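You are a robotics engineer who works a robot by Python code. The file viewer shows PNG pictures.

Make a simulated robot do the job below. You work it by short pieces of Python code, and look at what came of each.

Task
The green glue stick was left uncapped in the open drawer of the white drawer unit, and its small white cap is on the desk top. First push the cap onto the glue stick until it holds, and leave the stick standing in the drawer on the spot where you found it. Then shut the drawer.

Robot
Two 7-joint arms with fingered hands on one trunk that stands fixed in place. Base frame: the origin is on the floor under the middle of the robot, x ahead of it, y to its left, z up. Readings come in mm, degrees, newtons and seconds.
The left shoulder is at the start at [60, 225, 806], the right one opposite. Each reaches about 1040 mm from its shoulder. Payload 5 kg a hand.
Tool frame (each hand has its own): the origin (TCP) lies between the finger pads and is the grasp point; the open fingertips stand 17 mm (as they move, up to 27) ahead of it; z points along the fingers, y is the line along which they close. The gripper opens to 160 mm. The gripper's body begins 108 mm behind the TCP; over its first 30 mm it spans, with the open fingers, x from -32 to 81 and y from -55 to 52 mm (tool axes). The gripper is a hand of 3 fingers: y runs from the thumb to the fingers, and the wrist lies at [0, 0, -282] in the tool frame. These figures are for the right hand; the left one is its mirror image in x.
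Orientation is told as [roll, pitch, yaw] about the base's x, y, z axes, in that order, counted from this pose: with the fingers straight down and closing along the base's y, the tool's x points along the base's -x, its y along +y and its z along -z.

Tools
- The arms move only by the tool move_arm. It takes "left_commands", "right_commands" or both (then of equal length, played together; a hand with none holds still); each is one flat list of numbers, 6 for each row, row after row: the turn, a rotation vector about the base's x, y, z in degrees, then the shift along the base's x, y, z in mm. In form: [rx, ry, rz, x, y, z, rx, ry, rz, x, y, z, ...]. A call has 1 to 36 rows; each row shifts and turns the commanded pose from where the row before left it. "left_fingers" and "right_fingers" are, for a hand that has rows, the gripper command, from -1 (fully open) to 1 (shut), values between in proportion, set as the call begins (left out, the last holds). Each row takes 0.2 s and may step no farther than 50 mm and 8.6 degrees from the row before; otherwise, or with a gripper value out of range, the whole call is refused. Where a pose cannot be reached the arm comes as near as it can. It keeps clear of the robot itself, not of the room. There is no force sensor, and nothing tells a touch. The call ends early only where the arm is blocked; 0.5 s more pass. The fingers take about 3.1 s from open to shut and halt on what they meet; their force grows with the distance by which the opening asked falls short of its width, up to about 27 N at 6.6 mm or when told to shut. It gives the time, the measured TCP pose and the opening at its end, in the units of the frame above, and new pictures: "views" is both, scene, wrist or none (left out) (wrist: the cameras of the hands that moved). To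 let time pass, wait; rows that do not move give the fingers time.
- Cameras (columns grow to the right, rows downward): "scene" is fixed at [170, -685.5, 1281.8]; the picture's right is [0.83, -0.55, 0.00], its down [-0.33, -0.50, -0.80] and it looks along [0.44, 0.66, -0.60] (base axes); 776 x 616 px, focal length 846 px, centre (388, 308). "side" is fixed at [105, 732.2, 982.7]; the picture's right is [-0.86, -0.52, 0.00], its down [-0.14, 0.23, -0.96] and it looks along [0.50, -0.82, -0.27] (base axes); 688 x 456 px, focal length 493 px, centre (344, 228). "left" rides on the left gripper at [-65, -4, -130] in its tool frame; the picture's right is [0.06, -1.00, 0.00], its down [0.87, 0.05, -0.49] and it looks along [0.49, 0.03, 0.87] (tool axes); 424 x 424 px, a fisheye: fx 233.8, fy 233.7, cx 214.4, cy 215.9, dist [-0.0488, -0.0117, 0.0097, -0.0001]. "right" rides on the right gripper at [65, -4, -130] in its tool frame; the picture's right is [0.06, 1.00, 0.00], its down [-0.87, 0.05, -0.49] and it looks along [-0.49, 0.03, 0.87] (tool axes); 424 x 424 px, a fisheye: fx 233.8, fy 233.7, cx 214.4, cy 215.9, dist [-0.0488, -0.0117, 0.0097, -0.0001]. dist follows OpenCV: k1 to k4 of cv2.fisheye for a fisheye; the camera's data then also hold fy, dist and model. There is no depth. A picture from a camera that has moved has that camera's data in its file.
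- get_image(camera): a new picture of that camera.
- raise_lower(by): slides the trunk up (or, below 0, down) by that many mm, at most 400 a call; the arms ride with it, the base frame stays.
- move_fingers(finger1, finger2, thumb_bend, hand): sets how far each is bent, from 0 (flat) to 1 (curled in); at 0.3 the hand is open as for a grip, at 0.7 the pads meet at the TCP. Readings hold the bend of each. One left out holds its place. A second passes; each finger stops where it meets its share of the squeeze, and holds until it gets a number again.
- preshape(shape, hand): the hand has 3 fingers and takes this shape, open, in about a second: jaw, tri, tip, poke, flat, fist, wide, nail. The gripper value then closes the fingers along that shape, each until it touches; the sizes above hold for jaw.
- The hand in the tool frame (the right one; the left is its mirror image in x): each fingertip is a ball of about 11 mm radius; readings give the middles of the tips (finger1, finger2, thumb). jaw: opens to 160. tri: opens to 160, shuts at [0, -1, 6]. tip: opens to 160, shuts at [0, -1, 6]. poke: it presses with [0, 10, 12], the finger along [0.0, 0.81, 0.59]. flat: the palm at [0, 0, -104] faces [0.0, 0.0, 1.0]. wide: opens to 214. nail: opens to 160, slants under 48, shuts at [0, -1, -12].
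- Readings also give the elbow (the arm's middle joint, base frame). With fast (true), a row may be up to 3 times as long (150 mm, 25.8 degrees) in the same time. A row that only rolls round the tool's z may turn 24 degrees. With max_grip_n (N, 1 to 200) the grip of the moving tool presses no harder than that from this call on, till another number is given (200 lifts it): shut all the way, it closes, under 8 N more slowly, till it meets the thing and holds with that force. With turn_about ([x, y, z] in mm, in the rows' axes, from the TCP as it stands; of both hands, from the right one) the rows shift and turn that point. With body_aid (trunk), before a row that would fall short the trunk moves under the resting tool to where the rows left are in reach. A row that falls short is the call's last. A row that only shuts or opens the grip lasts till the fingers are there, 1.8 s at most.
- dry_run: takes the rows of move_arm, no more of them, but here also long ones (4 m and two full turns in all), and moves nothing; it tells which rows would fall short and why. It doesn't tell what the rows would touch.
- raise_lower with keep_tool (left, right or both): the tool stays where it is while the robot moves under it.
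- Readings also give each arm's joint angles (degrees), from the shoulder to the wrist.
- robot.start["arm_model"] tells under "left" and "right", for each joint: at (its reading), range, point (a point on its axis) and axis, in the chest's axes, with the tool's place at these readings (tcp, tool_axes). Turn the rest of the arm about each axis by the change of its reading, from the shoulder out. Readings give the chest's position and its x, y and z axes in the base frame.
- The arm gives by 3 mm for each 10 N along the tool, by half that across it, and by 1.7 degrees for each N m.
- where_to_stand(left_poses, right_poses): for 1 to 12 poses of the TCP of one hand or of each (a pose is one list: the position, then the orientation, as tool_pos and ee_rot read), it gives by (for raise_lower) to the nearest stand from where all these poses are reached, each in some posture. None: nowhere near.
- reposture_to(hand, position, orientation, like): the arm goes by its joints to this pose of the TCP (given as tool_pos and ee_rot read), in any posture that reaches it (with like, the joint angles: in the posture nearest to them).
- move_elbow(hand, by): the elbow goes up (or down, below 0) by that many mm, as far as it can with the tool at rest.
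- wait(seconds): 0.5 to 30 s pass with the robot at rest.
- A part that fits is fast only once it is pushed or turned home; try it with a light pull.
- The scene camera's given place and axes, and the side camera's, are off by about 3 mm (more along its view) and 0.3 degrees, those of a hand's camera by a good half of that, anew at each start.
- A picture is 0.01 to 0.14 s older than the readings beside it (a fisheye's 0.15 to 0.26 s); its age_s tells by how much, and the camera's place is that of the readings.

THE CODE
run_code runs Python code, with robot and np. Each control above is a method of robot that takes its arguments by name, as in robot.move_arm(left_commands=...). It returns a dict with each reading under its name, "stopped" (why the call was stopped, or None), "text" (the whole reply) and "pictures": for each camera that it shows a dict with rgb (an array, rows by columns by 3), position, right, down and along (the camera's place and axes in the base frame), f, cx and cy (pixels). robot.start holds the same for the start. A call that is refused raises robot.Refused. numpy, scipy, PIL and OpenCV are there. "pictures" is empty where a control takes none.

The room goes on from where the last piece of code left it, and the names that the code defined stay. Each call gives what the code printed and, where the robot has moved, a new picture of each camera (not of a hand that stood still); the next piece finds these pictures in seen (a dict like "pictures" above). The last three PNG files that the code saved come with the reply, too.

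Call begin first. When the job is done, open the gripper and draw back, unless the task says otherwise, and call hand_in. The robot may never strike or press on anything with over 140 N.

Request:
begin()

```text
The code runs in /workdir/runs/start0.
t: 0.0
left_tool_pos: [636.7, 118.2, 1004.6]
left_ee_rot: [0.0, -0.1, 0.0]
left_grip_width: 159.8
left_shape: jaw
left_bend: [0.3, 0.3, 0.3]
left_fingertips: [[-14.8, 91.3, 6.1], [15.2, 91.0, 6.5], [-0.4, -92.4, 4.6]]
left_joint angles: [-30.2, 47.9, -27.0, 21.1, -74.2, 163.9, 26.4]
left_elbow: [345.5, 171.6, 1089.3]
right_tool_pos: [603.6, -341.2, 992.8]
right_ee_rot: [-0.1, 0.1, 0.0]
right_grip_width: 159.9
right_shape: jaw
right_bend: [0.3, 0.3, 0.3]
right_fingertips: [[15.2, 90.1, 7.4], [-14.9, 90.2, 6.5], [0.3, -91.4, 4.9]]
right_joint angles: [-8.9, 27.4, -7.1, 45.6, -69.2, 136.8, -144.3]
right_elbow: [278.8, -316.2, 1132.7]
trunk travel left (down, up): [-194.0, 396.0]
chest position: [0.2, 0.2, 805.0]
chest axes: [[1.0, 0.0002, -0.0001], [-0.0002, 1.0, 0.0001], [0.0001, -0.0001, 1.0]]
at 0 s; pictures: scene, right, left, side
```

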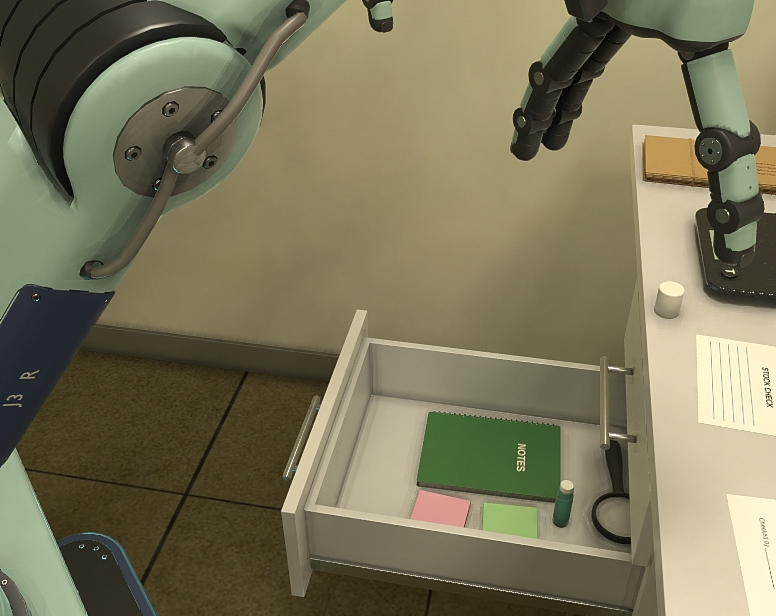

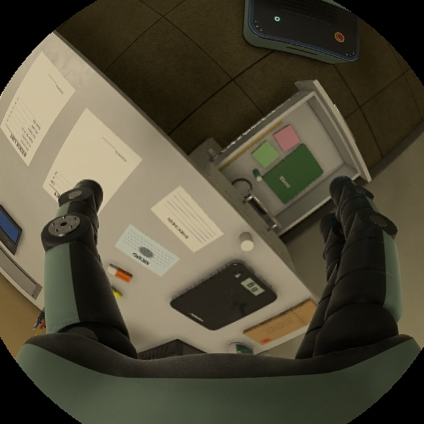

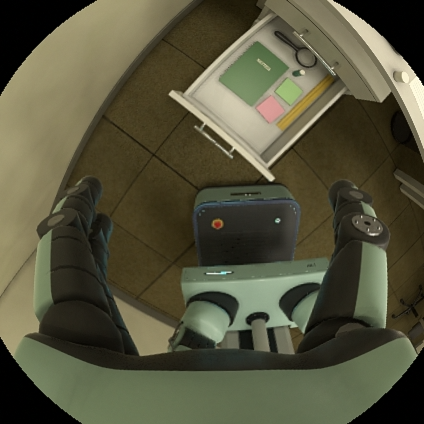

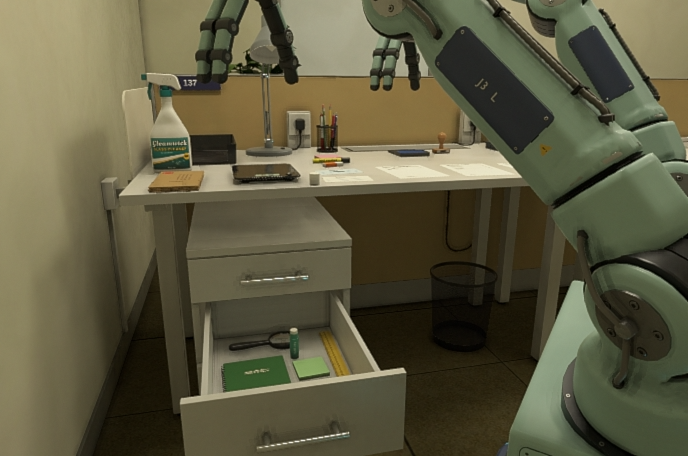

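```python
import numpy as np, cv2
from PIL import Image
S=robot.start
print(S.keys())
for k,p in S['pictures'].items():
    print(k,{a:(b if a!='rgb' else b.shape) for a,b in p.items()})
print(S['arm_model'])
def crop(p,x0,y0,x1,y1,s,name):
    im=Image.fromarray(p['rgb'][y0:y1,x0:x1]).resize(((x1-x0)*s,(y1-y0)*s),Image.BICUBIC); im.save(name)
P=S['pictures']
crop(P['scene'],480,250,776,600,3,'a.png')
crop(P['side'],160,140,420,456,3,'b.png')
crop(P['right'],180,70,380,290,4,'c.png')
```

```text
dict_keys(['stopped', 'text', 't', 'left_tool_pos', 'left_ee_rot', 'left_grip_width', 'left_shape', 'left_bend', 'left_fingertips', 'left_joint angles', 'left_elbow', 'right_tool_pos', 'right_ee_rot', 'right_grip_width', 'right_shape', 'right_bend', 'right_fingertips', 'right_joint angles', 'right_elbow', 'trunk travel left (down, up)', 'chest position', 'chest axes', 'pictures', 'arm_model'])
scene {'position': array([ 170. , -685.5, 1281.8]), 'right': array([ 0.8328, -0.5535,  0.    ]), 'down': array([-0.3337, -0.5021, -0.7979]), 'along': array([ 0.4416,  0.6645, -0.6028]), 'f': 846.2, 'cx': 388.0, 'cy': 308.0, 'age_s': 0.024, 'rgb': (616, 776, 3)}
right {'position': array([ 536.6, -343.9, 1122.8]), 'right': array([-6.190e-02,  9.981e-01, -7.000e-04]), 'down': array([0.8693, 0.0543, 0.4915]), 'along': array([ 0.4906,  0.0298, -0.8709]), 'f': 233.8, 'cx': 214.4, 'cy': 215.9, 'fy': 233.7, 'dist': array([-0.0488, -0.0117,  0.0097, -0.0001]), 'model': 'fisheye', 'age_s': 0.185, 'rgb': (424, 424, 3)}
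left {'position': array([ 700.6,  112.9, 1135. ]), 'right': array([-6.180e-02, -9.981e-01, -9.000e-04]), 'down': array([-0.8709,  0.0535,  0.4886]), 'along': array([-0.4875,  0.0309, -0.8726]), 'f': 233.8, 'cx': 214.4, 'cy': 215.9, 'fy': 233.7, 'dist': array([-0.0488, -0.0117,  0.0097, -0.0001]), 'model': 'fisheye', 'age_s': 0.217, 'rgb': (424, 424, 3)}
side {'position': array([105. , 732.2, 982.7]), 'right': array([-0.8564, -0.5163,  0.    ]), 'down': array([-0.1415,  0.2347, -0.9617]), 'along': array([ 0.4965, -0.8236, -0.274 ]), 'f': 493.3, 'cx': 344.0, 'cy': 228.0, 'age_s': 0.016, 'rgb': (456, 688, 3)}
{'left': {'at': [-30.15, 47.9, -27.02, 21.06, -74.17, 163.86, 26.44], 'range': [[-129.0, 129.0], [-84.0, 118.0], [-147.0, 147.0], [2.0, 147.0], [-164.0, 164.0], [-164.0, 164.0], [-172.0, 172.0]], 'point': [[59.9, 166.3, -160.4], [59.9, 224.9, 0.1], [137.2, 210.4, 91.4], [346.5, 171.2, 279.0], [426.4, 156.2, 366.8], [634.5, 117.3, 480.3], [634.7, 117.2, 410.3]], 'axis': [[-0.0001, 0.343, 0.9394], [0.5024, 0.8122, -0.2965], [-0.6415, 0.1201, -0.7577], [0.1841, 0.9829, 0.0], [-0.8662, 0.1622, -0.4726], [-0.7768, 0.3858, 0.4978], [-0.0028, 0.0006, 1.0]], 'slides': [False, False, False, False, False, False, False], 'tcp': [635.3, 117.1, 198.6], 'tool_axes': [[-1.0, -0.0001, -0.0028], [-0.0001, 1.0, -0.0006], [0.0028, -0.0006, -1.0]]}, 'right': {'at': [-8.9, 27.41, -7.11, 45.63, -69.2, 136.83, -144.31], 'range': [[-129.0, 129.0], [-84.0, 118.0], [-147.0, 147.0], [2.0, 147.0], [-164.0, 164.0], [-164.0, 164.0], [-172.0, 172.0]], 'point': [[59.9, -166.2, -160.3], [59.9, -224.8, 0.1], [114.7, -253.4, 103.5], [277.1, -313.5, 328.4], [373.4, -329.8, 397.4], [602.6, -340.6, 468.8], [602.6, -340.6, 398.8]], 'axis': [[0.0001, 0.3428, -0.9394], [-0.1547, 0.9281, 0.3387], [0.4547, -0.2375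, 0.8584], [-0.0449, 0.9565, 0.2884], [0.9538, -0.0448, 0.297], [0.7037, 0.5051, -0.4997], [0.0004, 0.0005, -1.0]], 'slides': [False, False, False, False, False, False, False], 'tcp': [602.7, -340.4, 187.0], 'tool_axes': [[-1.0, 0.0003, -0.0004], [0.0003, 1.0, 0.0005], [0.0004, 0.0005, -1.0]]}}
at 0 s; pictures: a.png, b.png, c.png
```

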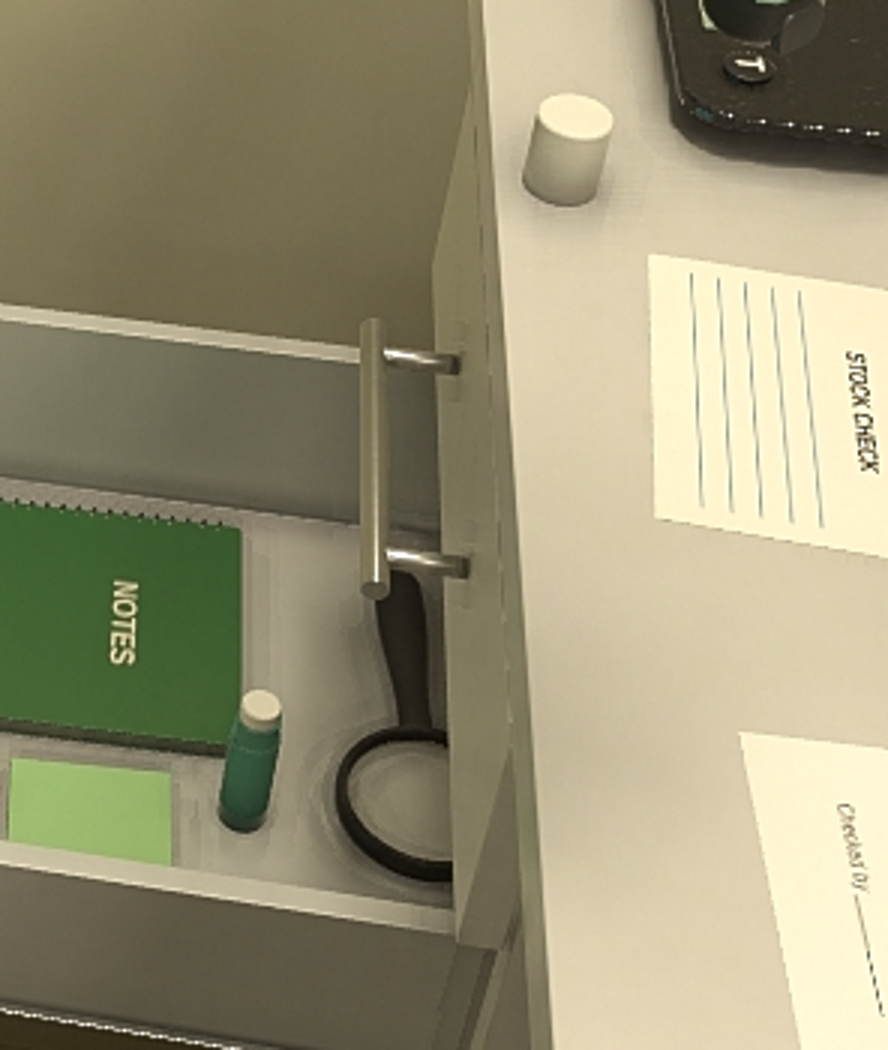

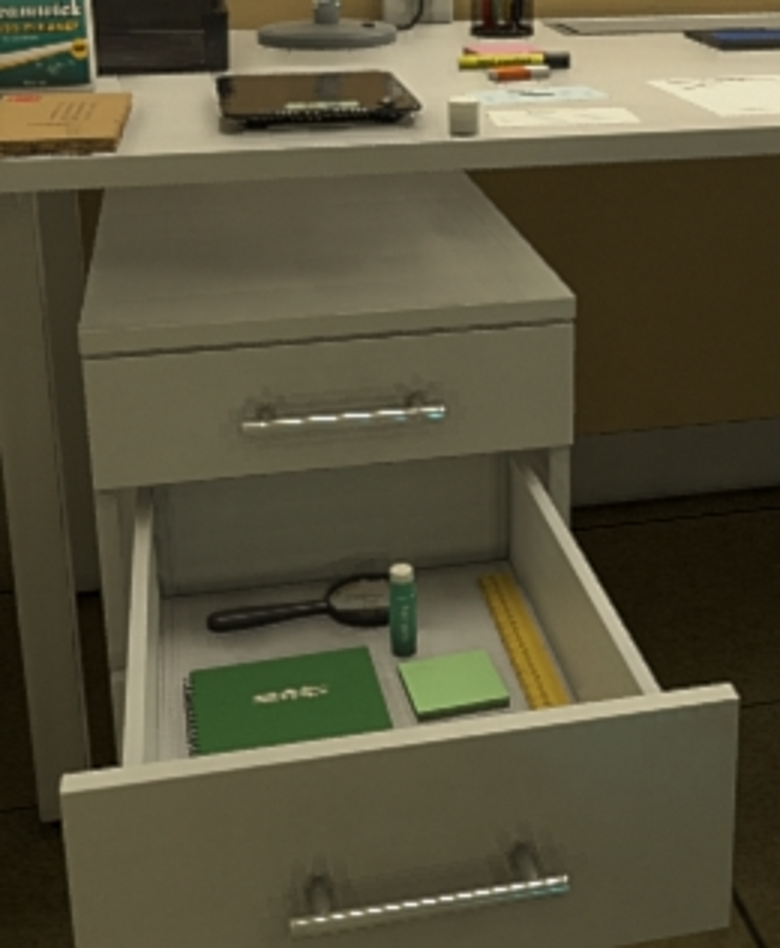

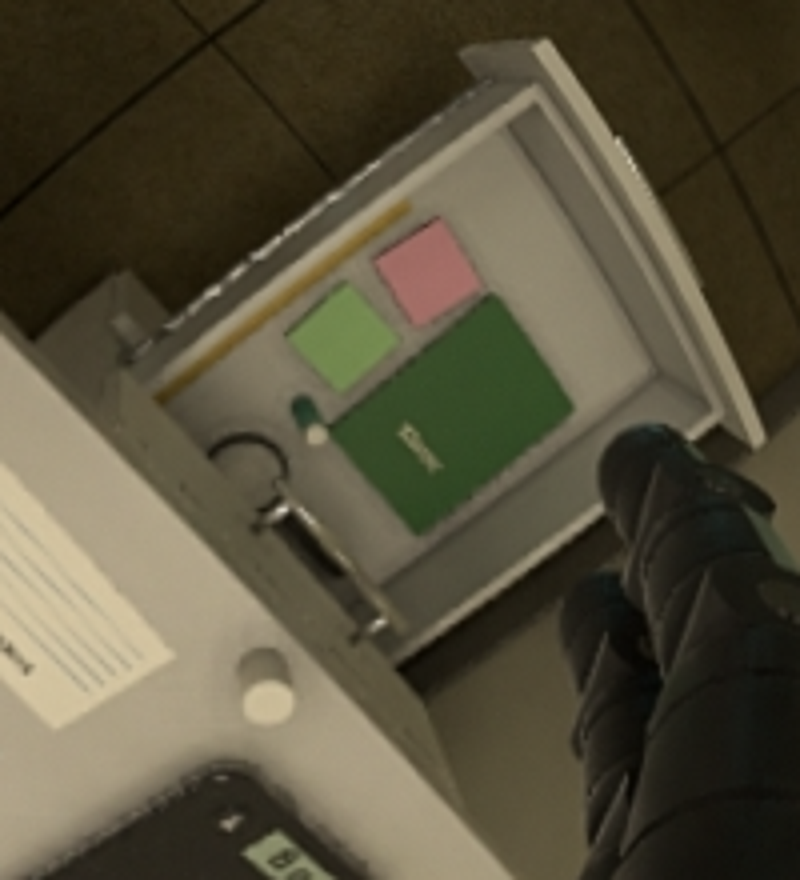

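```python
from scipy.spatial.transform import Rotation as Rot
def ray(p,u,v):
    if p.get('model')=='fisheye':
        x=(u-p['cx'])/p['f']; y=(v-p['cy'])/p['fy']
        rd=np.hypot(x,y); th=rd; k=p['dist']
        for i in range(20):
            th=rd/(1+k[0]*th**2+k[1]*th**4+k[2]*th**6+k[3]*th**8)
        s=np.sin(th)/max(rd,1e-9)
        d=x*s*p['right']+y*s*p['down']+np.cos(th)*p['along']
    else:
        d=(u-p['cx'])/p['f']*p['right']+(v-p['cy'])/p['f']*p['down']+p['along']
    return np.array(p['position'],float),d/np.linalg.norm(d)
def proj(p,X):
    d=np.array(X,float)-p['position']; x,y,z=d@p['right'],d@p['down'],d@p['along']
    if p.get('model')=='fisheye':
        r=np.hypot(x,y); th=np.arctan2(r,z); k=p['dist']
        rd=th*(1+k[0]*th**2+k[1]*th**4+k[2]*th**6+k[3]*th**8)
        return np.array([p['cx']+p['f']*rd*x/r,p['cy']+p['fy']*rd*y/r])
    return np.array([p['cx']+p['f']*x/z,p['cy']+p['f']*y/z])
def tri(obs):
    A=np.zeros((3,3));b=np.zeros(3);rs=[ray(*o) for o in obs]
    for o,d in rs:
        M=np.eye(3)-np.outer(d,d);A+=M;b+=M@o
    X=np.linalg.solve(A,b)
    return X.round(1),[round(float(np.linalg.norm(np.cross(X-o,d))),1) for o,d in rs]
def onz(p,u,v,z):
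    o,d=ray(p,u,v); return (o+d*(z-o[2])/d[2]).round(1)
sc=lambda u,v:(P['scene'],480+u/3,250+v/3)
sd=lambda u,v:(P['side'],160+u/3,140+v/3)
rt=lambda u,v:(P['right'],180+u/4-.5,70+v/4-.5)
print('cap top',tri([sc(575,117),sd(463,100),rt(268,702)]))
print('cap bot',tri([sc(562,183),sd(464,131),rt(263,670)]))
print('stick top',tri([sc(261,706),sd(401,569),rt(317,435)]))
print('stick bot',tri([sc(241,815),sd(404,651),rt(303,407)]))
print('upper handle L',tri([sc(372,322),sd(243,427),rt(400,632)]))
print('upper handle R',tri([sc(375,590),sd(445,411),rt(281,487)]))
print('front top L',tri([(P['scene'],361,310),sd(62,785),rt(760,443)]))
print('front top R',tri([(P['scene'],289,513),sd(735,692),rt(540,42)]))
print('handle L',tri([(P['scene'],317,398),sd(292,927)]))
print('handle R',tri([(P['scene'],287,478),sd(568,881)]))
print('green note corner',tri([sc(170,772),sd(399,661),rt(340,392)]))
print('notebook corner',tri([sc(241,528),sd(191,671),rt(420,533)]))
print('top unit corner L',tri([sc(433,262),sd(80,328)]))
```

```text
cap top (array([ 791.8, -267.1,  778.9]), [3.0, 1.3, 3.4])
cap bot (array([ 791.7, -267.6,  752.5]), [2.2, 1.1, 2.9])
stick top (array([ 799.5, -175.9,  390.6]), [3.9, 2.2, 5.4])
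stick bot (array([ 799.8, -175.7,  313. ]), [4.2, 1.7, 4.8])
upper handle L (array([ 909.7, -111.3,  519.7]), [4.9, 1.6, 5.4])
upper handle R (array([ 791.5, -228.3,  518.6]), [2.5, 1.7, 0.9])
front top L (array([732.1, 240.5, 455.4]), [3.8, 1.7, 5.2])
front top R (array([439.7, -54.5, 454.7]), [3.8, 1.7, 4.3])
handle L (array([614.4, 185.7, 369.6]), [1.4, 1.4])
handle R (array([496.8,  66.6, 369.1]), [2.2, 2.2])
green note corner (array([ 780.3, -144.9,  325.1]), [5.1, 2.6, 6.7])
notebook corner (array([917.6, -42.6, 325.5]), [6.7, 2.1, 7.7])
top unit corner L (array([1005.6,  -72.1,  556.5]), [53.0, 53.0])
at 0 s; pictures: none, as the robot has not moved
```

```python
R0=np.diag([-1.,1,-1])
def Rof(e): return Rot.from_euler('xyz',e,degrees=True).as_matrix()@R0
def eof(R): return Rot.from_matrix(R@R0.T).as_euler('xyz',degrees=True)
a=np.radians(45.2); T=np.array([np.cos(a),np.sin(a),0]); N=np.array([-np.sin(a),np.cos(a),0]); Z=np.array([0,0,1.])
def Rtilt(th,dyaw=0):
    th=np.radians(th); z=-np.cos(th)*Z-np.sin(th)*N; x=np.cos(th)*N-np.sin(th)*Z
    return Rot.from_euler('z',dyaw,degrees=True).as_matrix()@np.column_stack([x,np.cross(z,x),z])
last=S
def pose(h,r=None):
    r=r or last
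    return np.array(r[h+'_tool_pos'],float),Rof(r[h+'_ee_rot'])
cmd={h:pose(h) for h in('left','right')}
def rows_to(p0,Ra,p1,Rb,step=30,astep=6):
    rv=Rot.from_matrix(Rb@Ra.T).as_rotvec(degrees=True); dp=np.array(p1,float)-p0
    n=int(max(1,np.ceil(np.linalg.norm(dp)/step),np.ceil(np.linalg.norm(rv)/astep)))
    return [float(v) for v in list(rv/n)+list(dp/n)]*n
def show(r,h):
    print('t',r['t'],'stop',r['stopped'],h,r[h+'_tool_pos'],r[h+'_ee_rot'],'w',r[h+'_grip_width'],'J',r[h+'_joint angles'],'elb',r[h+'_elbow'])
def go(h,p,R=None,step=30,astep=6,views='none',fingers=None,**kw):
    global last
    p0,Ra=cmd[h]
    if R is None: R=Ra
    k={h+'_commands':rows_to(p0,Ra,p,R,step,astep)}
    if fingers is not None: k[h+'_fingers']=fingers
    r=robot.move_arm(views=views,**k,**kw); last=r
    cmd[h]=(np.array(p,float),R)
    if r['stopped']: print(r['text']); cmd[h]=pose(h)
    show(r,h); return r
cap0=np.array([791.8,-267.3,779]); st0=np.array([799.6,-175.8,390.6])
Rg=Rtilt(17); print(eof(Rg))
print(robot.where_to_stand(right_poses=[list(cap0-10*Z)+list(eof(Rg)),list(cap0+120*Z)+list(eof(Rg)),list(st0)+list(eof(Rg)),list(st0+120*N+100*Z)+list(eof(Rg))])['text'])
rw=rows_to(*cmd['right'],cap0+110*Z,Rg,1000,100)+[0,0,0]+list(150*N)+[0,0,0,0,0,-400]+[0,0,0]+list(st0+30*Z-(cap0+110*Z+150*N-400*Z))
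print(robot.dry_run(right_commands=[float(x) for x in rw])['text'])
```

```text
[  0.  -17.  -44.8]
by: None
every row is in reach
right fingertips at the last pose, as now bent (base frame): [[854.0, -103.0, 410.0], [874.0, -123.0, 419.0], [735.0, -241.0, 416.0]]
at 0 s; pictures: scene, side
```

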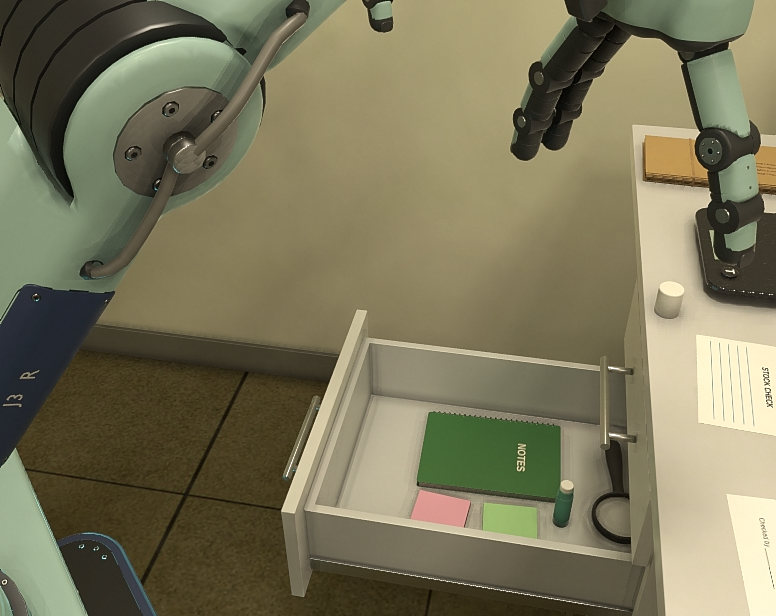

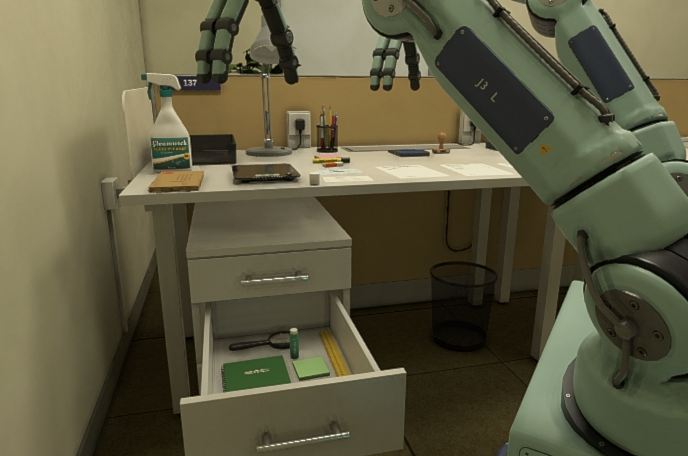

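```python
for nm,p in [('cap',cap0-10*Z),('above',cap0+120*Z),('st',st0),('st-20',st0-20*Z),('out',st0+120*N+100*Z)]:
    print(nm,robot.where_to_stand(right_poses=[[float(x) for x in list(p)+list(eof(Rg))]])['text'])
rw=rows_to(*cmd['right'],cap0+110*Z,Rg,1000,100)+[0,0,0,0,0,-125]+[0,0,0,0,0,125]+[0,0,0]+list(150*N)+[0,0,0,0,0,-400]+[0,0,0]+list(st0-30*Z-(cap0+110*Z+150*N-400*Z))
print(robot.dry_run(right_commands=[float(x) for x in rw])['text'])
```

```text
cap by: 200.0
above by: 300.0
st by: -100.0
st-20 by: -100.0
out by: 0.0
every row is in reach
right fingertips at the last pose, as now bent (base frame): [[854.0, -103.0, 350.0], [874.0, -123.0, 359.0], [735.0, -241.0, 356.0]]
at 0 s; pictures: scene, side
```

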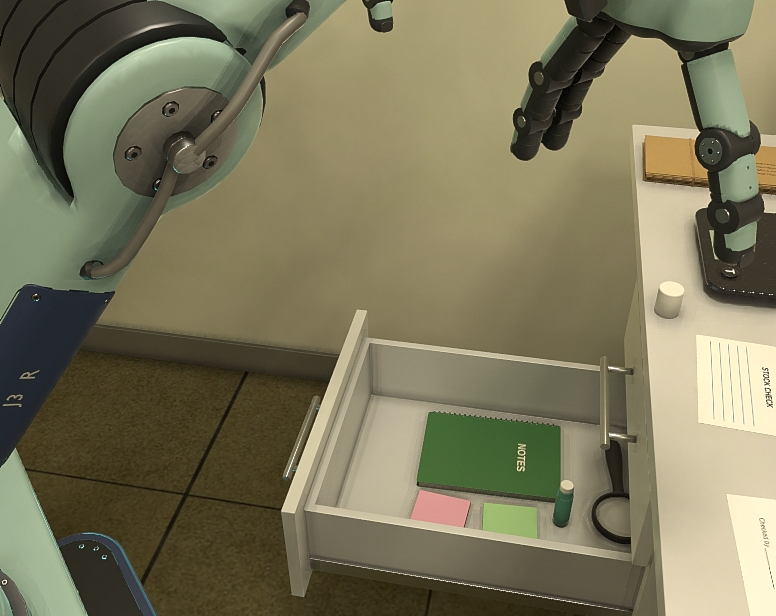

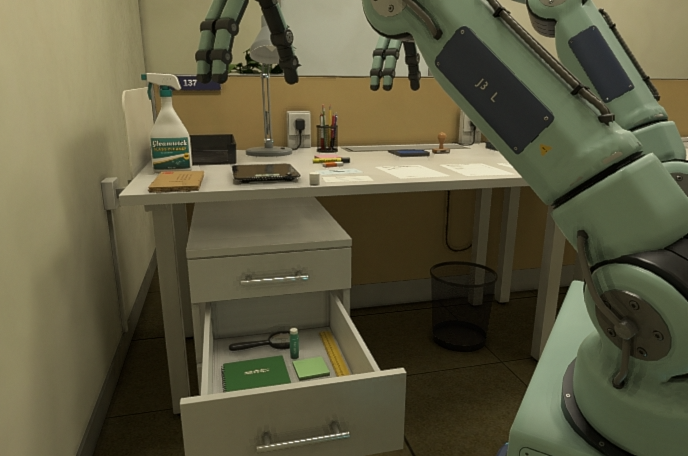

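```python
r=go('right',cap0+110*Z+30*N,Rg,views='both',fingers=0.2)
r=robot.wait(seconds=0.5); last=r; show(r,'right'); print(r['text'])
def img(c): return robot.get_image(camera=c)['pictures'][c]
V={}
V['c1']=img('right')
crop(V['c1'],112,112,312,312,5,'a.png')
print(proj(V['c1'],cap0))
```

```text
t 2.2 stop None right [771.7, -246.1, 887.6] [0.2, -17.0, -44.7] w 64.5 J [-16.0, 47.4, -8.1, 37.2, -61.8, 107.6, -72.1] elb [373.7, -231.6, 1063.1]
t 2.8 stop None right [771.7, -245.9, 887.8] [0.1, -16.9, -44.7] w 63.9 J [-16.1, 47.5, -8.1, 37.1, -61.8, 107.7, -72.1] elb [373.7, -229.8, 1062.4]
t: 2.8
left_tool_pos: [636.9, 118.2, 1004.4]
left_ee_rot: [0.0, -0.1, 0.0]
left_grip_width: 159.8
left_shape: jaw
left_bend: [0.3, 0.3, 0.3]
left_fingertips: [[-14.8, 91.3, 6.1], [15.2, 91.0, 6.5], [-0.4, -92.4, 4.6]]
left_joint angles: [-30.1, 47.9, -27.0, 21.1, -74.1, 163.8, 26.5]
left_elbow: [345.5, 171.6, 1089.3]
right_tool_pos: [771.7, -245.9, 887.8]
right_ee_rot: [0.1, -16.9, -44.7]
right_grip_width: 63.9
right_shape: jaw
right_bend: [0.54, 0.54, 0.54]
right_fingertips: [[14.8, 41.7, 6.1], [-14.8, 41.6, 6.3], [0.5, -43.8, 5.1]]
right_joint angles: [-16.1, 47.5, -8.1, 37.1, -61.8, 107.7, -72.1]
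right_elbow: [373.7, -229.8, 1062.4]
trunk travel left (down, up): [-194.0, 396.0]
chest position: [0.2, 0.2, 805.0]
chest axes: [[1.0, 0.0, -0.0001], [0.0, 1.0, 0.0], [0.0001, 0.0, 1.0]]
[213.38197777 153.91419498]
at 3 s; pictures: scene, right, side, a.png
```

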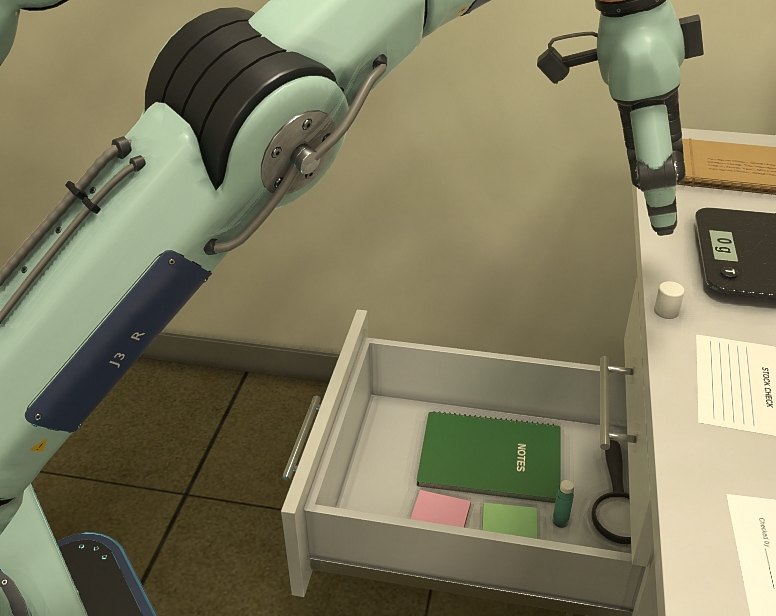

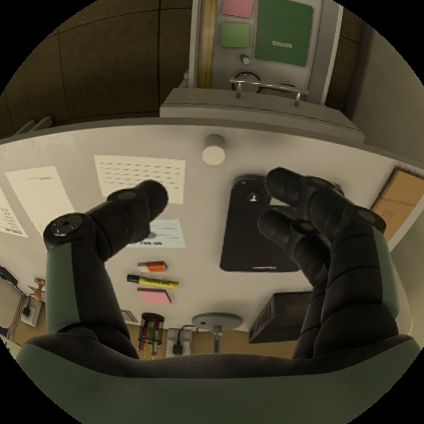

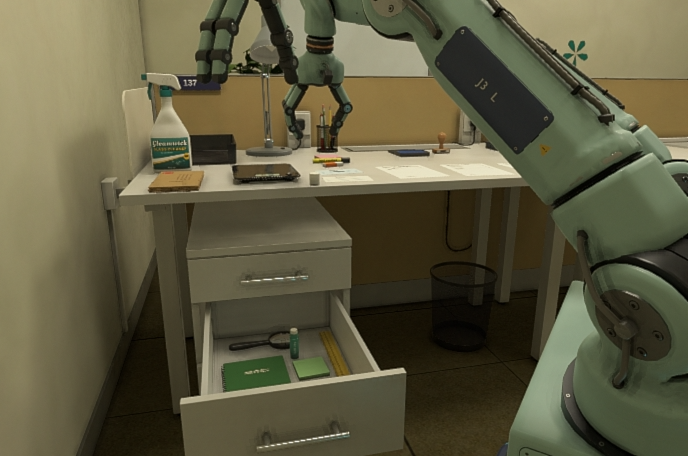

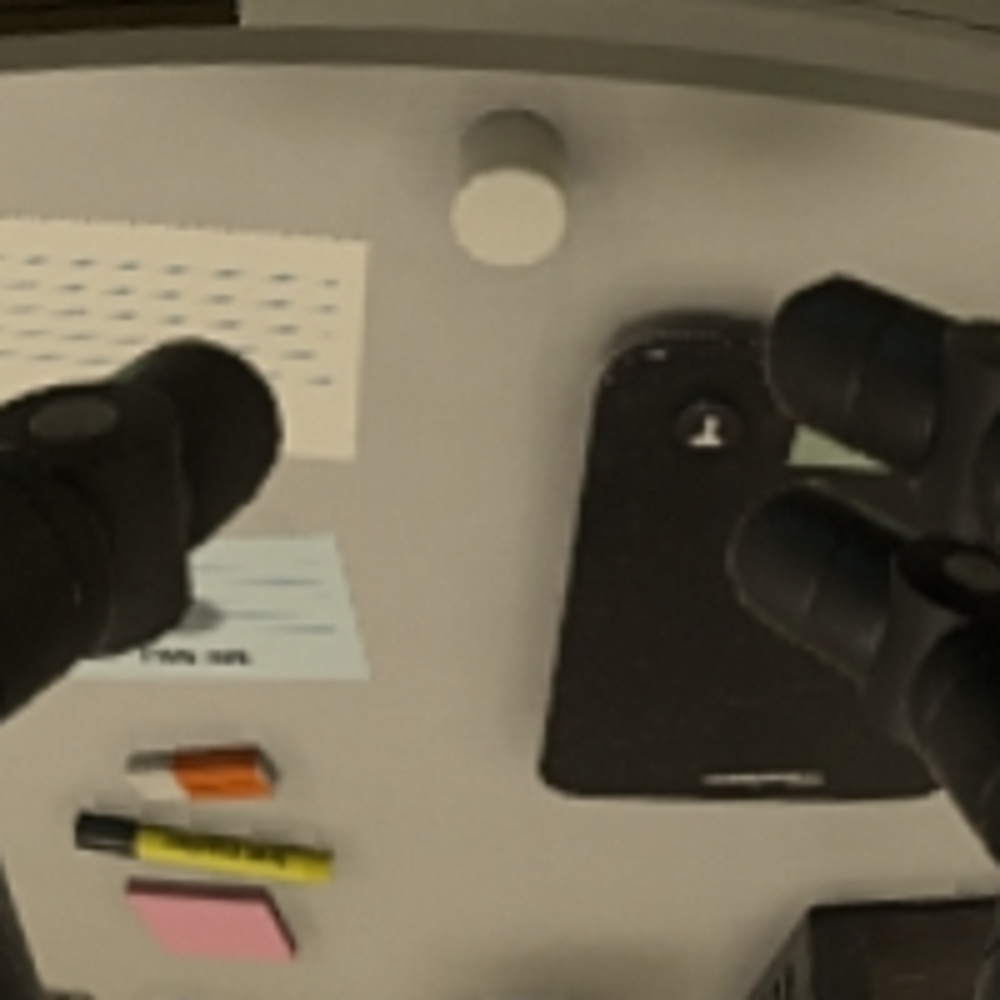

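```python
ims=[]
for shp in ['tri','tip','jaw']:
    r=robot.preshape(shape=shp,hand='right')
    r=robot.move_arm(right_commands=[0.]*6*3,right_fingers=0.7,views='none'); r=robot.wait(seconds=1.5)
    print(shp,r['right_grip_width'],r['right_fingertips'],r['right_bend'])
    ims.append(img('right')['rgb'][120:330,90:370])
last=r
Image.fromarray(np.vstack(ims)).resize((280*2,630*2),Image.BICUBIC).save('a.png')
print('scale corner',onz(V['c1'],112+630/5,112+340/5,770), (onz(V['c1'],112+630/5,112+340/5,770)-cap0)@N,(onz(V['c1'],112+630/5,112+340/5,770)-cap0)@T)
```

```text
tri 23.0 [[14.8, 22.7, 7.3], [-15.1, 23.2, 7.3], [0.2, -24.1, 4.4]] [0.64, 0.64, 0.64]
tip 23.6 [[15.7, 23.2, 5.7], [-14.9, 22.4, 6.7], [0.7, -23.8, 4.3]] [0.64, 0.64, 0.64]
jaw 24.2 [[14.8, 22.0, 6.3], [-14.7, 21.6, 6.0], [-0.1, -23.6, 4.7]] [0.64, 0.64, 0.64]
scale corner [ 842.7 -272.8  770. ] -39.99263864450875 31.96324223619616
at 20 s; pictures: scene, right, side, a.png
```

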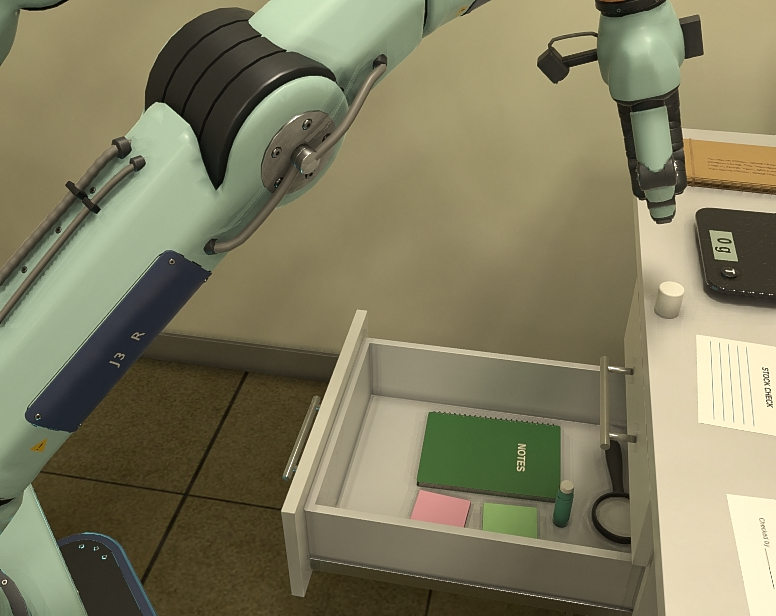

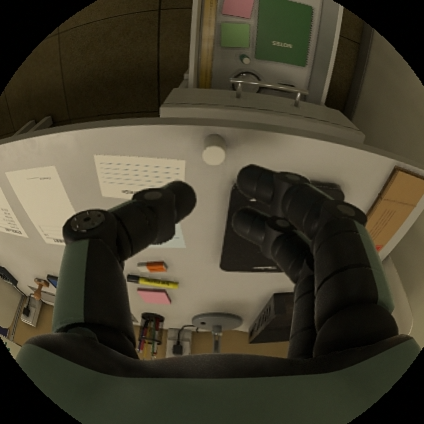

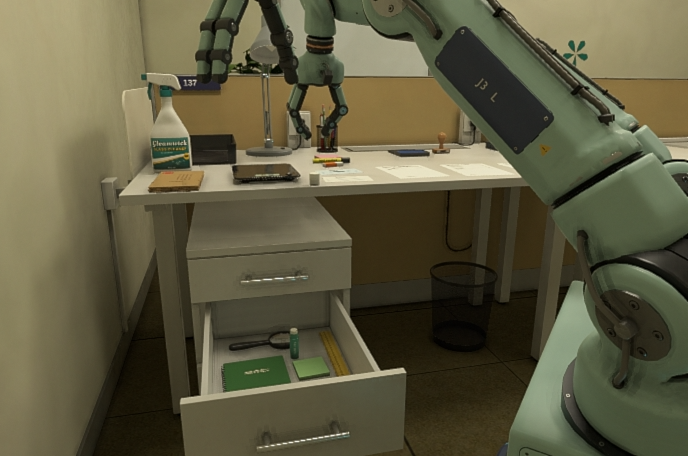

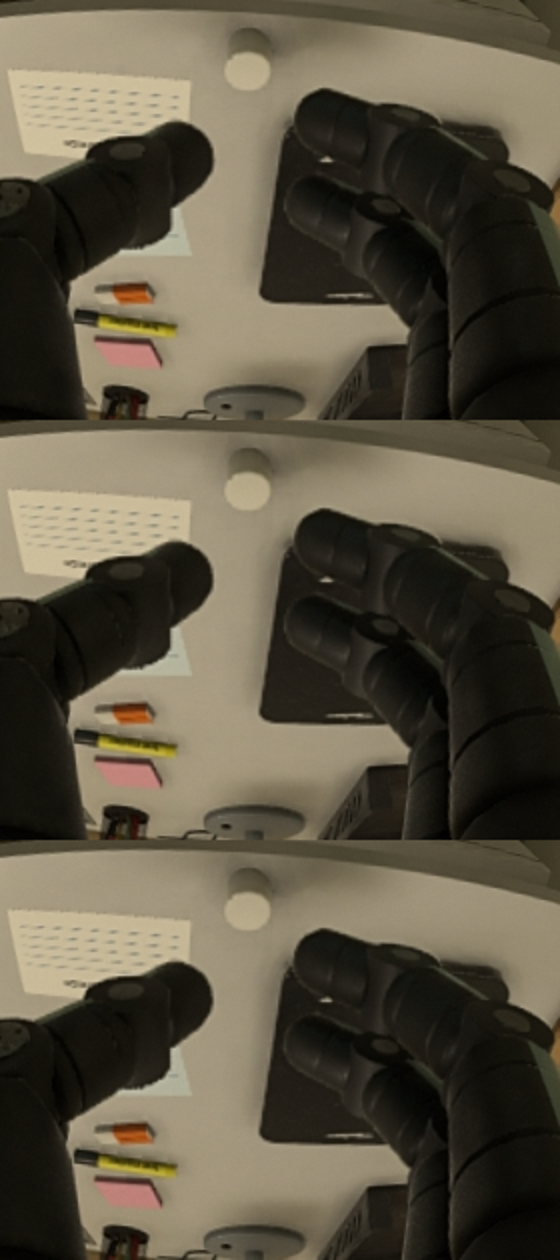

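```python
r=go('left',[500,330,1000])
robot.move_arm(right_commands=[0.]*6,right_fingers=0.35)
def view(h,name,p,R=None,**kw):
    global last
    go(h,p,R,**kw); last=robot.wait(seconds=0.8); V[name]=img(h); V[name]['tcp']=pose(h); return V[name]
view('right','c2',cap0+45*Z-30*N)
view('right','c3',cap0+45*Z+50*N)
view('right','c4',cap0+45*Z+20*N-40*T)
view('right','c5',cap0+45*Z+20*N+30*T)
def tile(names,X,half=30,s=8,fn='a.png'):
    out=[];org={}
    for n in names:
        u,v=proj(V[n],X); x0,y0=int(round(u))-half,int(round(v))-half; org[n]=(x0,y0)
        im=Image.fromarray(V[n]['rgb']).crop((x0,y0,x0+2*half,y0+2*half)).resize((2*half*s,2*half*s),Image.BICUBIC); out.append(np.array(im))
    if len(out)%2 and len(out)>1: out.append(out[0]*0)
    Image.fromarray(np.vstack([np.hstack(out[i:i+2]) for i in range(0,len(out),2)])).save(fn); return org
print(tile(['c2','c3','c4','c5'],cap0-8*Z))
```

```text
t 22.2 stop None left [499.0, 328.5, 999.7] [-0.1, -0.2, 0.0] w 159.8 J [-28.3, 9.2, -24.3, 72.9, -59.5, 123.8, 48.5] elb [157.8, 325.3, 1185.3]
t 24.2 stop None right [811.6, -285.2, 824.0] [0.1, -16.9, -44.7] w 51.7 J [-9.6, 55.3, -7.3, 29.2, -59.3, 103.9, -74.6] elb [407.8, -241.9, 1010.8]
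t 25.9 stop None right [755.2, -230.2, 824.3] [0.2, -17.3, -44.7] w 51.7 J [-15.7, 41.9, -5.5, 57.9, -57.7, 90.2, -55.7] elb [347.2, -246.8, 1088.2]
t 27.6 stop None right [748.7, -282.0, 824.0] [0.2, -17.0, -44.8] w 51.7 J [-11.8, 38.8, -5.6, 60.6, -56.3, 87.8, -58.6] elb [337.0, -274.6, 1097.3]
t 29.4 stop None right [798.7, -232.6, 822.7] [0.1, -17.0, -44.8] w 51.7 J [-14.5, 52.7, -7.4, 37.5, -58.6, 100.4, -66.6] elb [395.9, -221.9, 1035.4]
{'c2': (185, 99), 'c3': (183, 174), 'c4': (231, 153), 'c5': (151, 148)}
at 30 s; pictures: scene, right, left, side, a.png
```

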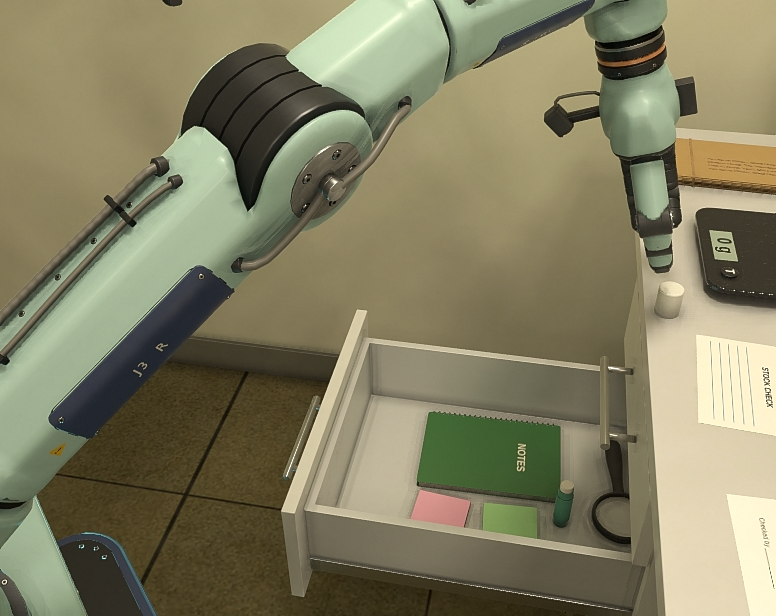

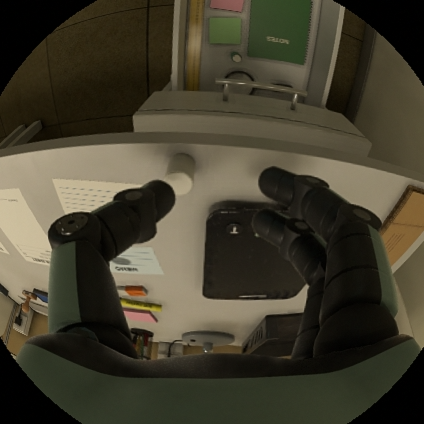

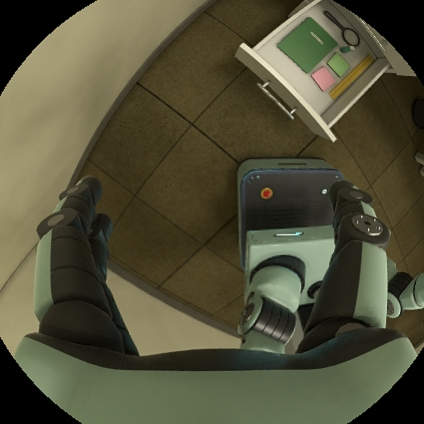

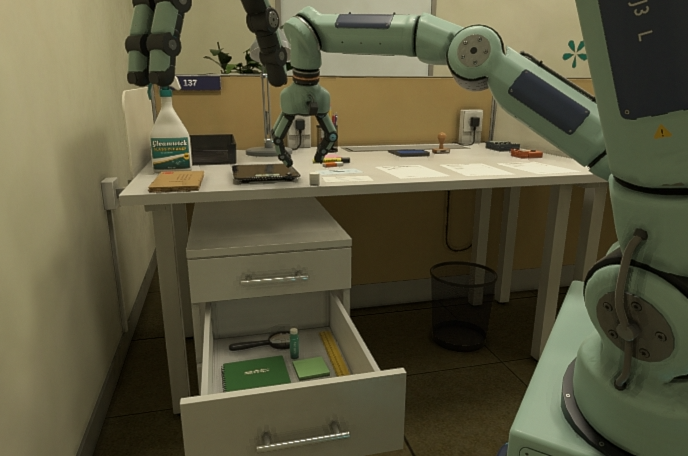

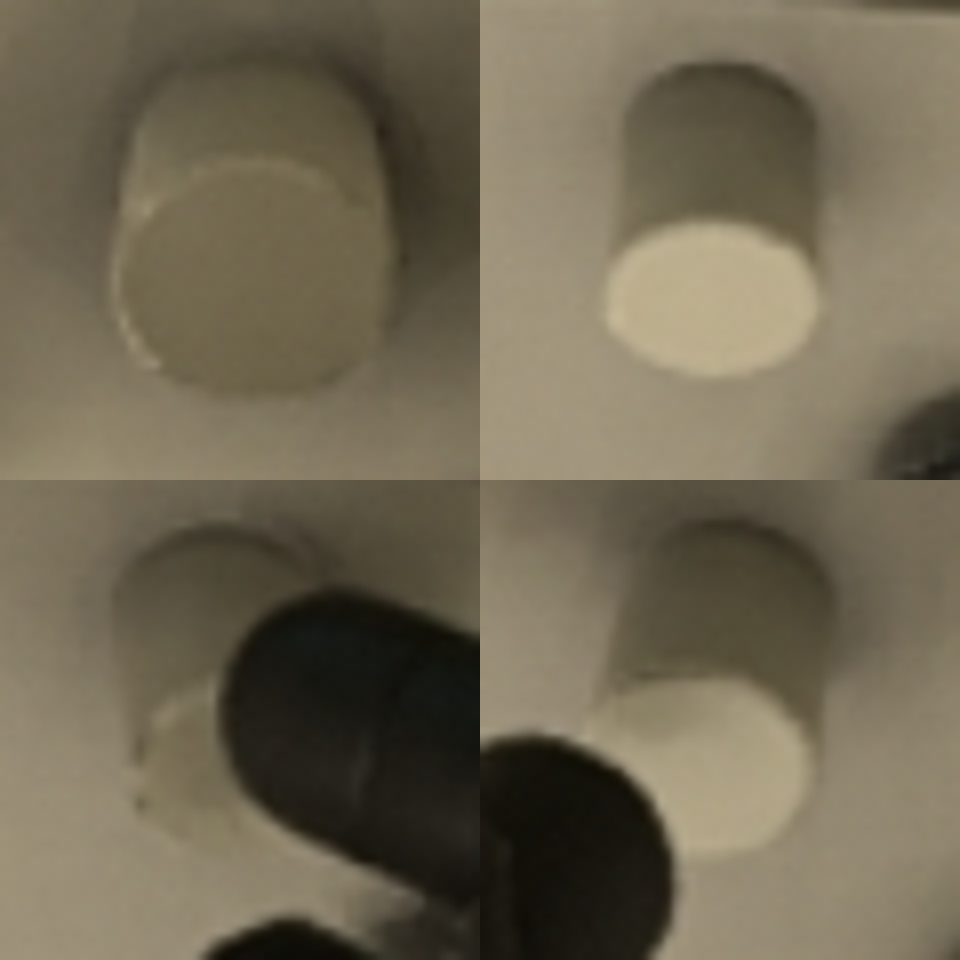

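```python
from scipy.optimize import least_squares
def projn(p,X):
    d=np.atleast_2d(X)-p['position']; x,y,z=d@p['right'],d@p['down'],d@p['along']
    if p.get('model')=='fisheye':
        r=np.hypot(x,y); th=np.arctan2(r,z); k=p['dist']
        rd=th*(1+k[0]*th**2+k[1]*th**4+k[2]*th**6+k[3]*th**8)
        return np.c_[p['cx']+p['f']*rd*x/r,p['cy']+p['fy']*rd*y/r]
    return np.c_[p['cx']+p['f']*x/z,p['cy']+p['f']*y/z]
ph=np.linspace(0,2*np.pi,721)
def circ(c,r,ax=Z):
    ax=np.array(ax,float);ax/=np.linalg.norm(ax);e1=np.cross(ax,T);e1/=np.linalg.norm(e1);e2=np.cross(ax,e1)
    return np.array(c)+r*(np.outer(np.cos(ph),e1)+np.outer(np.sin(ph),e2))
def cdist(p,c,r,uv,ax=Z):
    q=projn(p,circ(c,r,ax)); return cv2.pointPolygonTest((q*100).astype(np.float32),(float(uv[0]*100),float(uv[1]*100)),True)/100
org={'c1':(112,112,5,0,0),'c2':(185,99,8,0,0),'c3':(183,174,8,480,0),'c4':(231,153,8,0,480),'c5':(151,148,8,480,480)}
def px(n,u,v):
    x0,y0,s,ox,oy=org[n]; return (x0+(u-ox)/s-.5,y0+(v-oy)/s-.5)
top={'c1':[(452,215),(566,215),(510,168),(508,266)],'c2':[(111,280),(394,265),(252,157),(250,398)],'c3':[(606,302),(820,300),(712,220),(713,377)],'c5':[(811,770),(705,675),(700,857)]}
bot={'c1':[(515,108)],'c3':[(718,61)],'c4':[(220,525)],'c5':[(727,519)],'c2':[(260,55)]}
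def res(x):
    return [cdist(V[n],x[:3],x[3],px(n,*q)) for n in top for q in top[n]]+[cdist(V[n],[x[0],x[1],x[4]],x[3],px(n,*q)) for n in bot for q in bot[n]]
f=least_squares(res,[*cap0,12,752],diff_step=1e-4,x_scale=1); print(f.x.round(2),f.fun.round(2))
capfit=f.x.copy()
for n,q in [('c1',(212,125.5)),('c1',(100,131)),('c1',(320,139))]:
    X=onz(V[n],*q,752); print('desk edge',X,((X-st0)@N).round(1))
go('right',cap0+60*Z+60*N)
go('right',st0+150*N+440*Z)
view('right','s1',st0+150*N+200*Z)
```

```text
[ 790.75 -266.57  781.56   12.    752.12] [ 0.07 -0.09  0.74 -1.22  1.23 -1.87 -0.1   0.12 -1.28  1.2  -0.42 -0.51
  1.45 -0.78  0.82  0.91  0.61 -0.73 -0.99  0.7 ]
desk edge [ 774.2 -254.5  752. ] -37.4
desk edge [ 681.1 -355.9  752. ] -42.8
desk edge [ 866.6 -161.   752. ] -37.1
t 31.0 stop None right [750.2, -226.1, 839.4] [0.3, -17.2, -44.7] w 51.7 J [-17.2, 41.2, -6.6, 57.1, -57.6, 92.3, -57.0] elb [341.8, -244.0, 1095.5]
t 32.6 stop None right [691.3, -69.9, 831.3] [0.2, -17.2, -44.7] w 51.7 J [-29.6, 42.0, -3.6, 65.7, -60.3, 93.0, -39.8] elb [321.6, -181.3, 1113.4]
t 34.7 stop None right [691.4, -69.6, 590.9] [0.0, -17.1, -44.7] w 51.7 J [-22.4, 53.1, -2.3, 83.9, -59.3, 60.1, -12.5] elb [379.5, -173.1, 1050.0]
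at 35 s; pictures: scene, right, side
```

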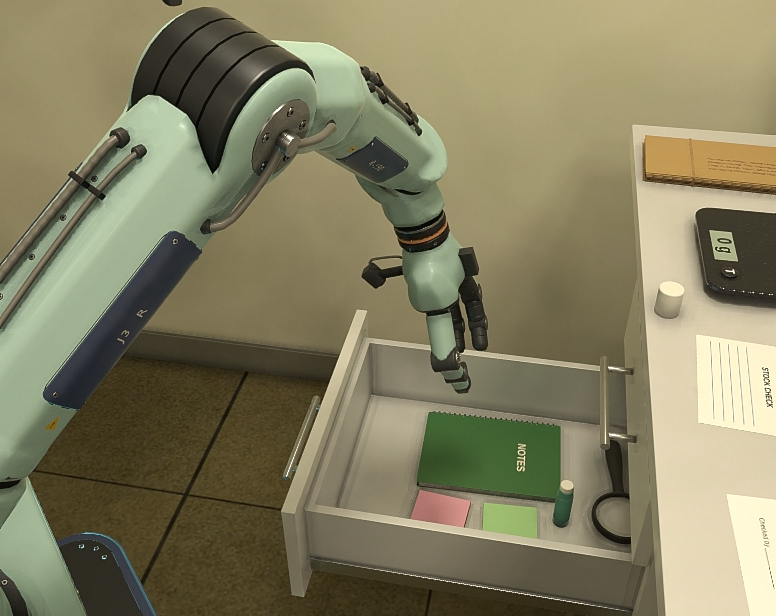

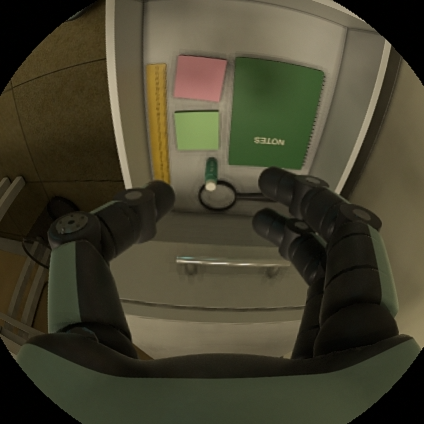

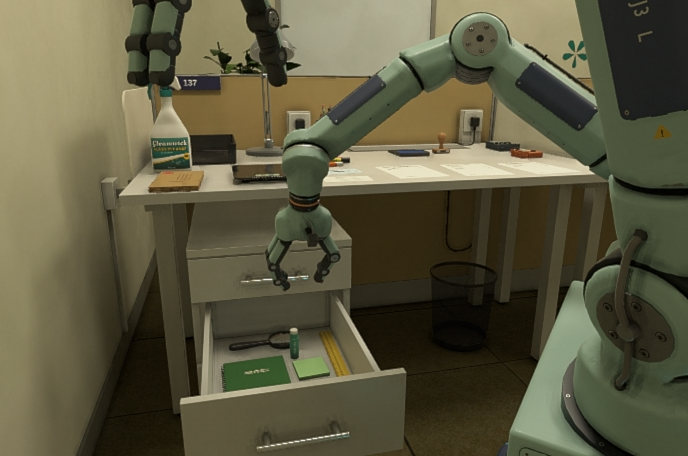

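```python
def pdist(p,c,r,uv):
    o,d=ray(p,*uv); X=o+d*(c[2]-o[2])/d[2]; v=X-np.array(c); L=np.linalg.norm(v)
    q=projn(p,circ(c,r)); i=np.argmin(((q-uv)**2).sum(1)); tq=q[(i+1)%720]-q[i-1]; tq/=np.linalg.norm(tq)
    e=np.array(uv)-q[i]; return abs(e[0]*tq[1]-e[1]*tq[0])*np.sign(L-r)
def res(x):
    return [pdist(V[n],x[:3],x[3],px(n,*q)) for n in top for q in top[n]]+[pdist(V[n],[x[0],x[1],x[4]],x[3],px(n,*q)) for n in bot for q in bot[n]]
f=least_squares(res,[*cap0,12,752]); print(f.x.round(2),f.fun.round(2)); capfit=f.x.copy()
view('right','s2',st0+110*N+50*Z)
view('right','s3',st0+60*N+40*Z)
print(tile(['s2','s3'],st0-20*Z,half=40,s=6))
```

```text
[ 790.76 -266.57  781.55   12.    752.11] [-0.07  0.09 -0.74  1.21 -1.24  1.87  0.11 -0.13  1.28 -1.2   0.42  0.51
 -1.45  0.78 -0.82 -0.91 -0.61  0.73  0.99 -0.69]
t 37.1 stop None right [720.7, -94.1, 440.0] [0.1, -17.0, -44.7] w 51.7 J [-16.6, 67.9, -5.3, 77.9, -60.5, 47.1, -5.7] elb [432.2, -163.6, 947.2]
t 38.7 stop None right [755.4, -132.0, 429.5] [0.1, -16.8, -44.7] w 51.7 J [-11.7, 70.5, -4.4, 70.3, -59.4, 49.0, -13.6] elb [444.7, -187.4, 924.8]
{'s2': (170, 193), 's3': (173, 168)}
at 39 s; pictures: scene, right, side, a.png
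```

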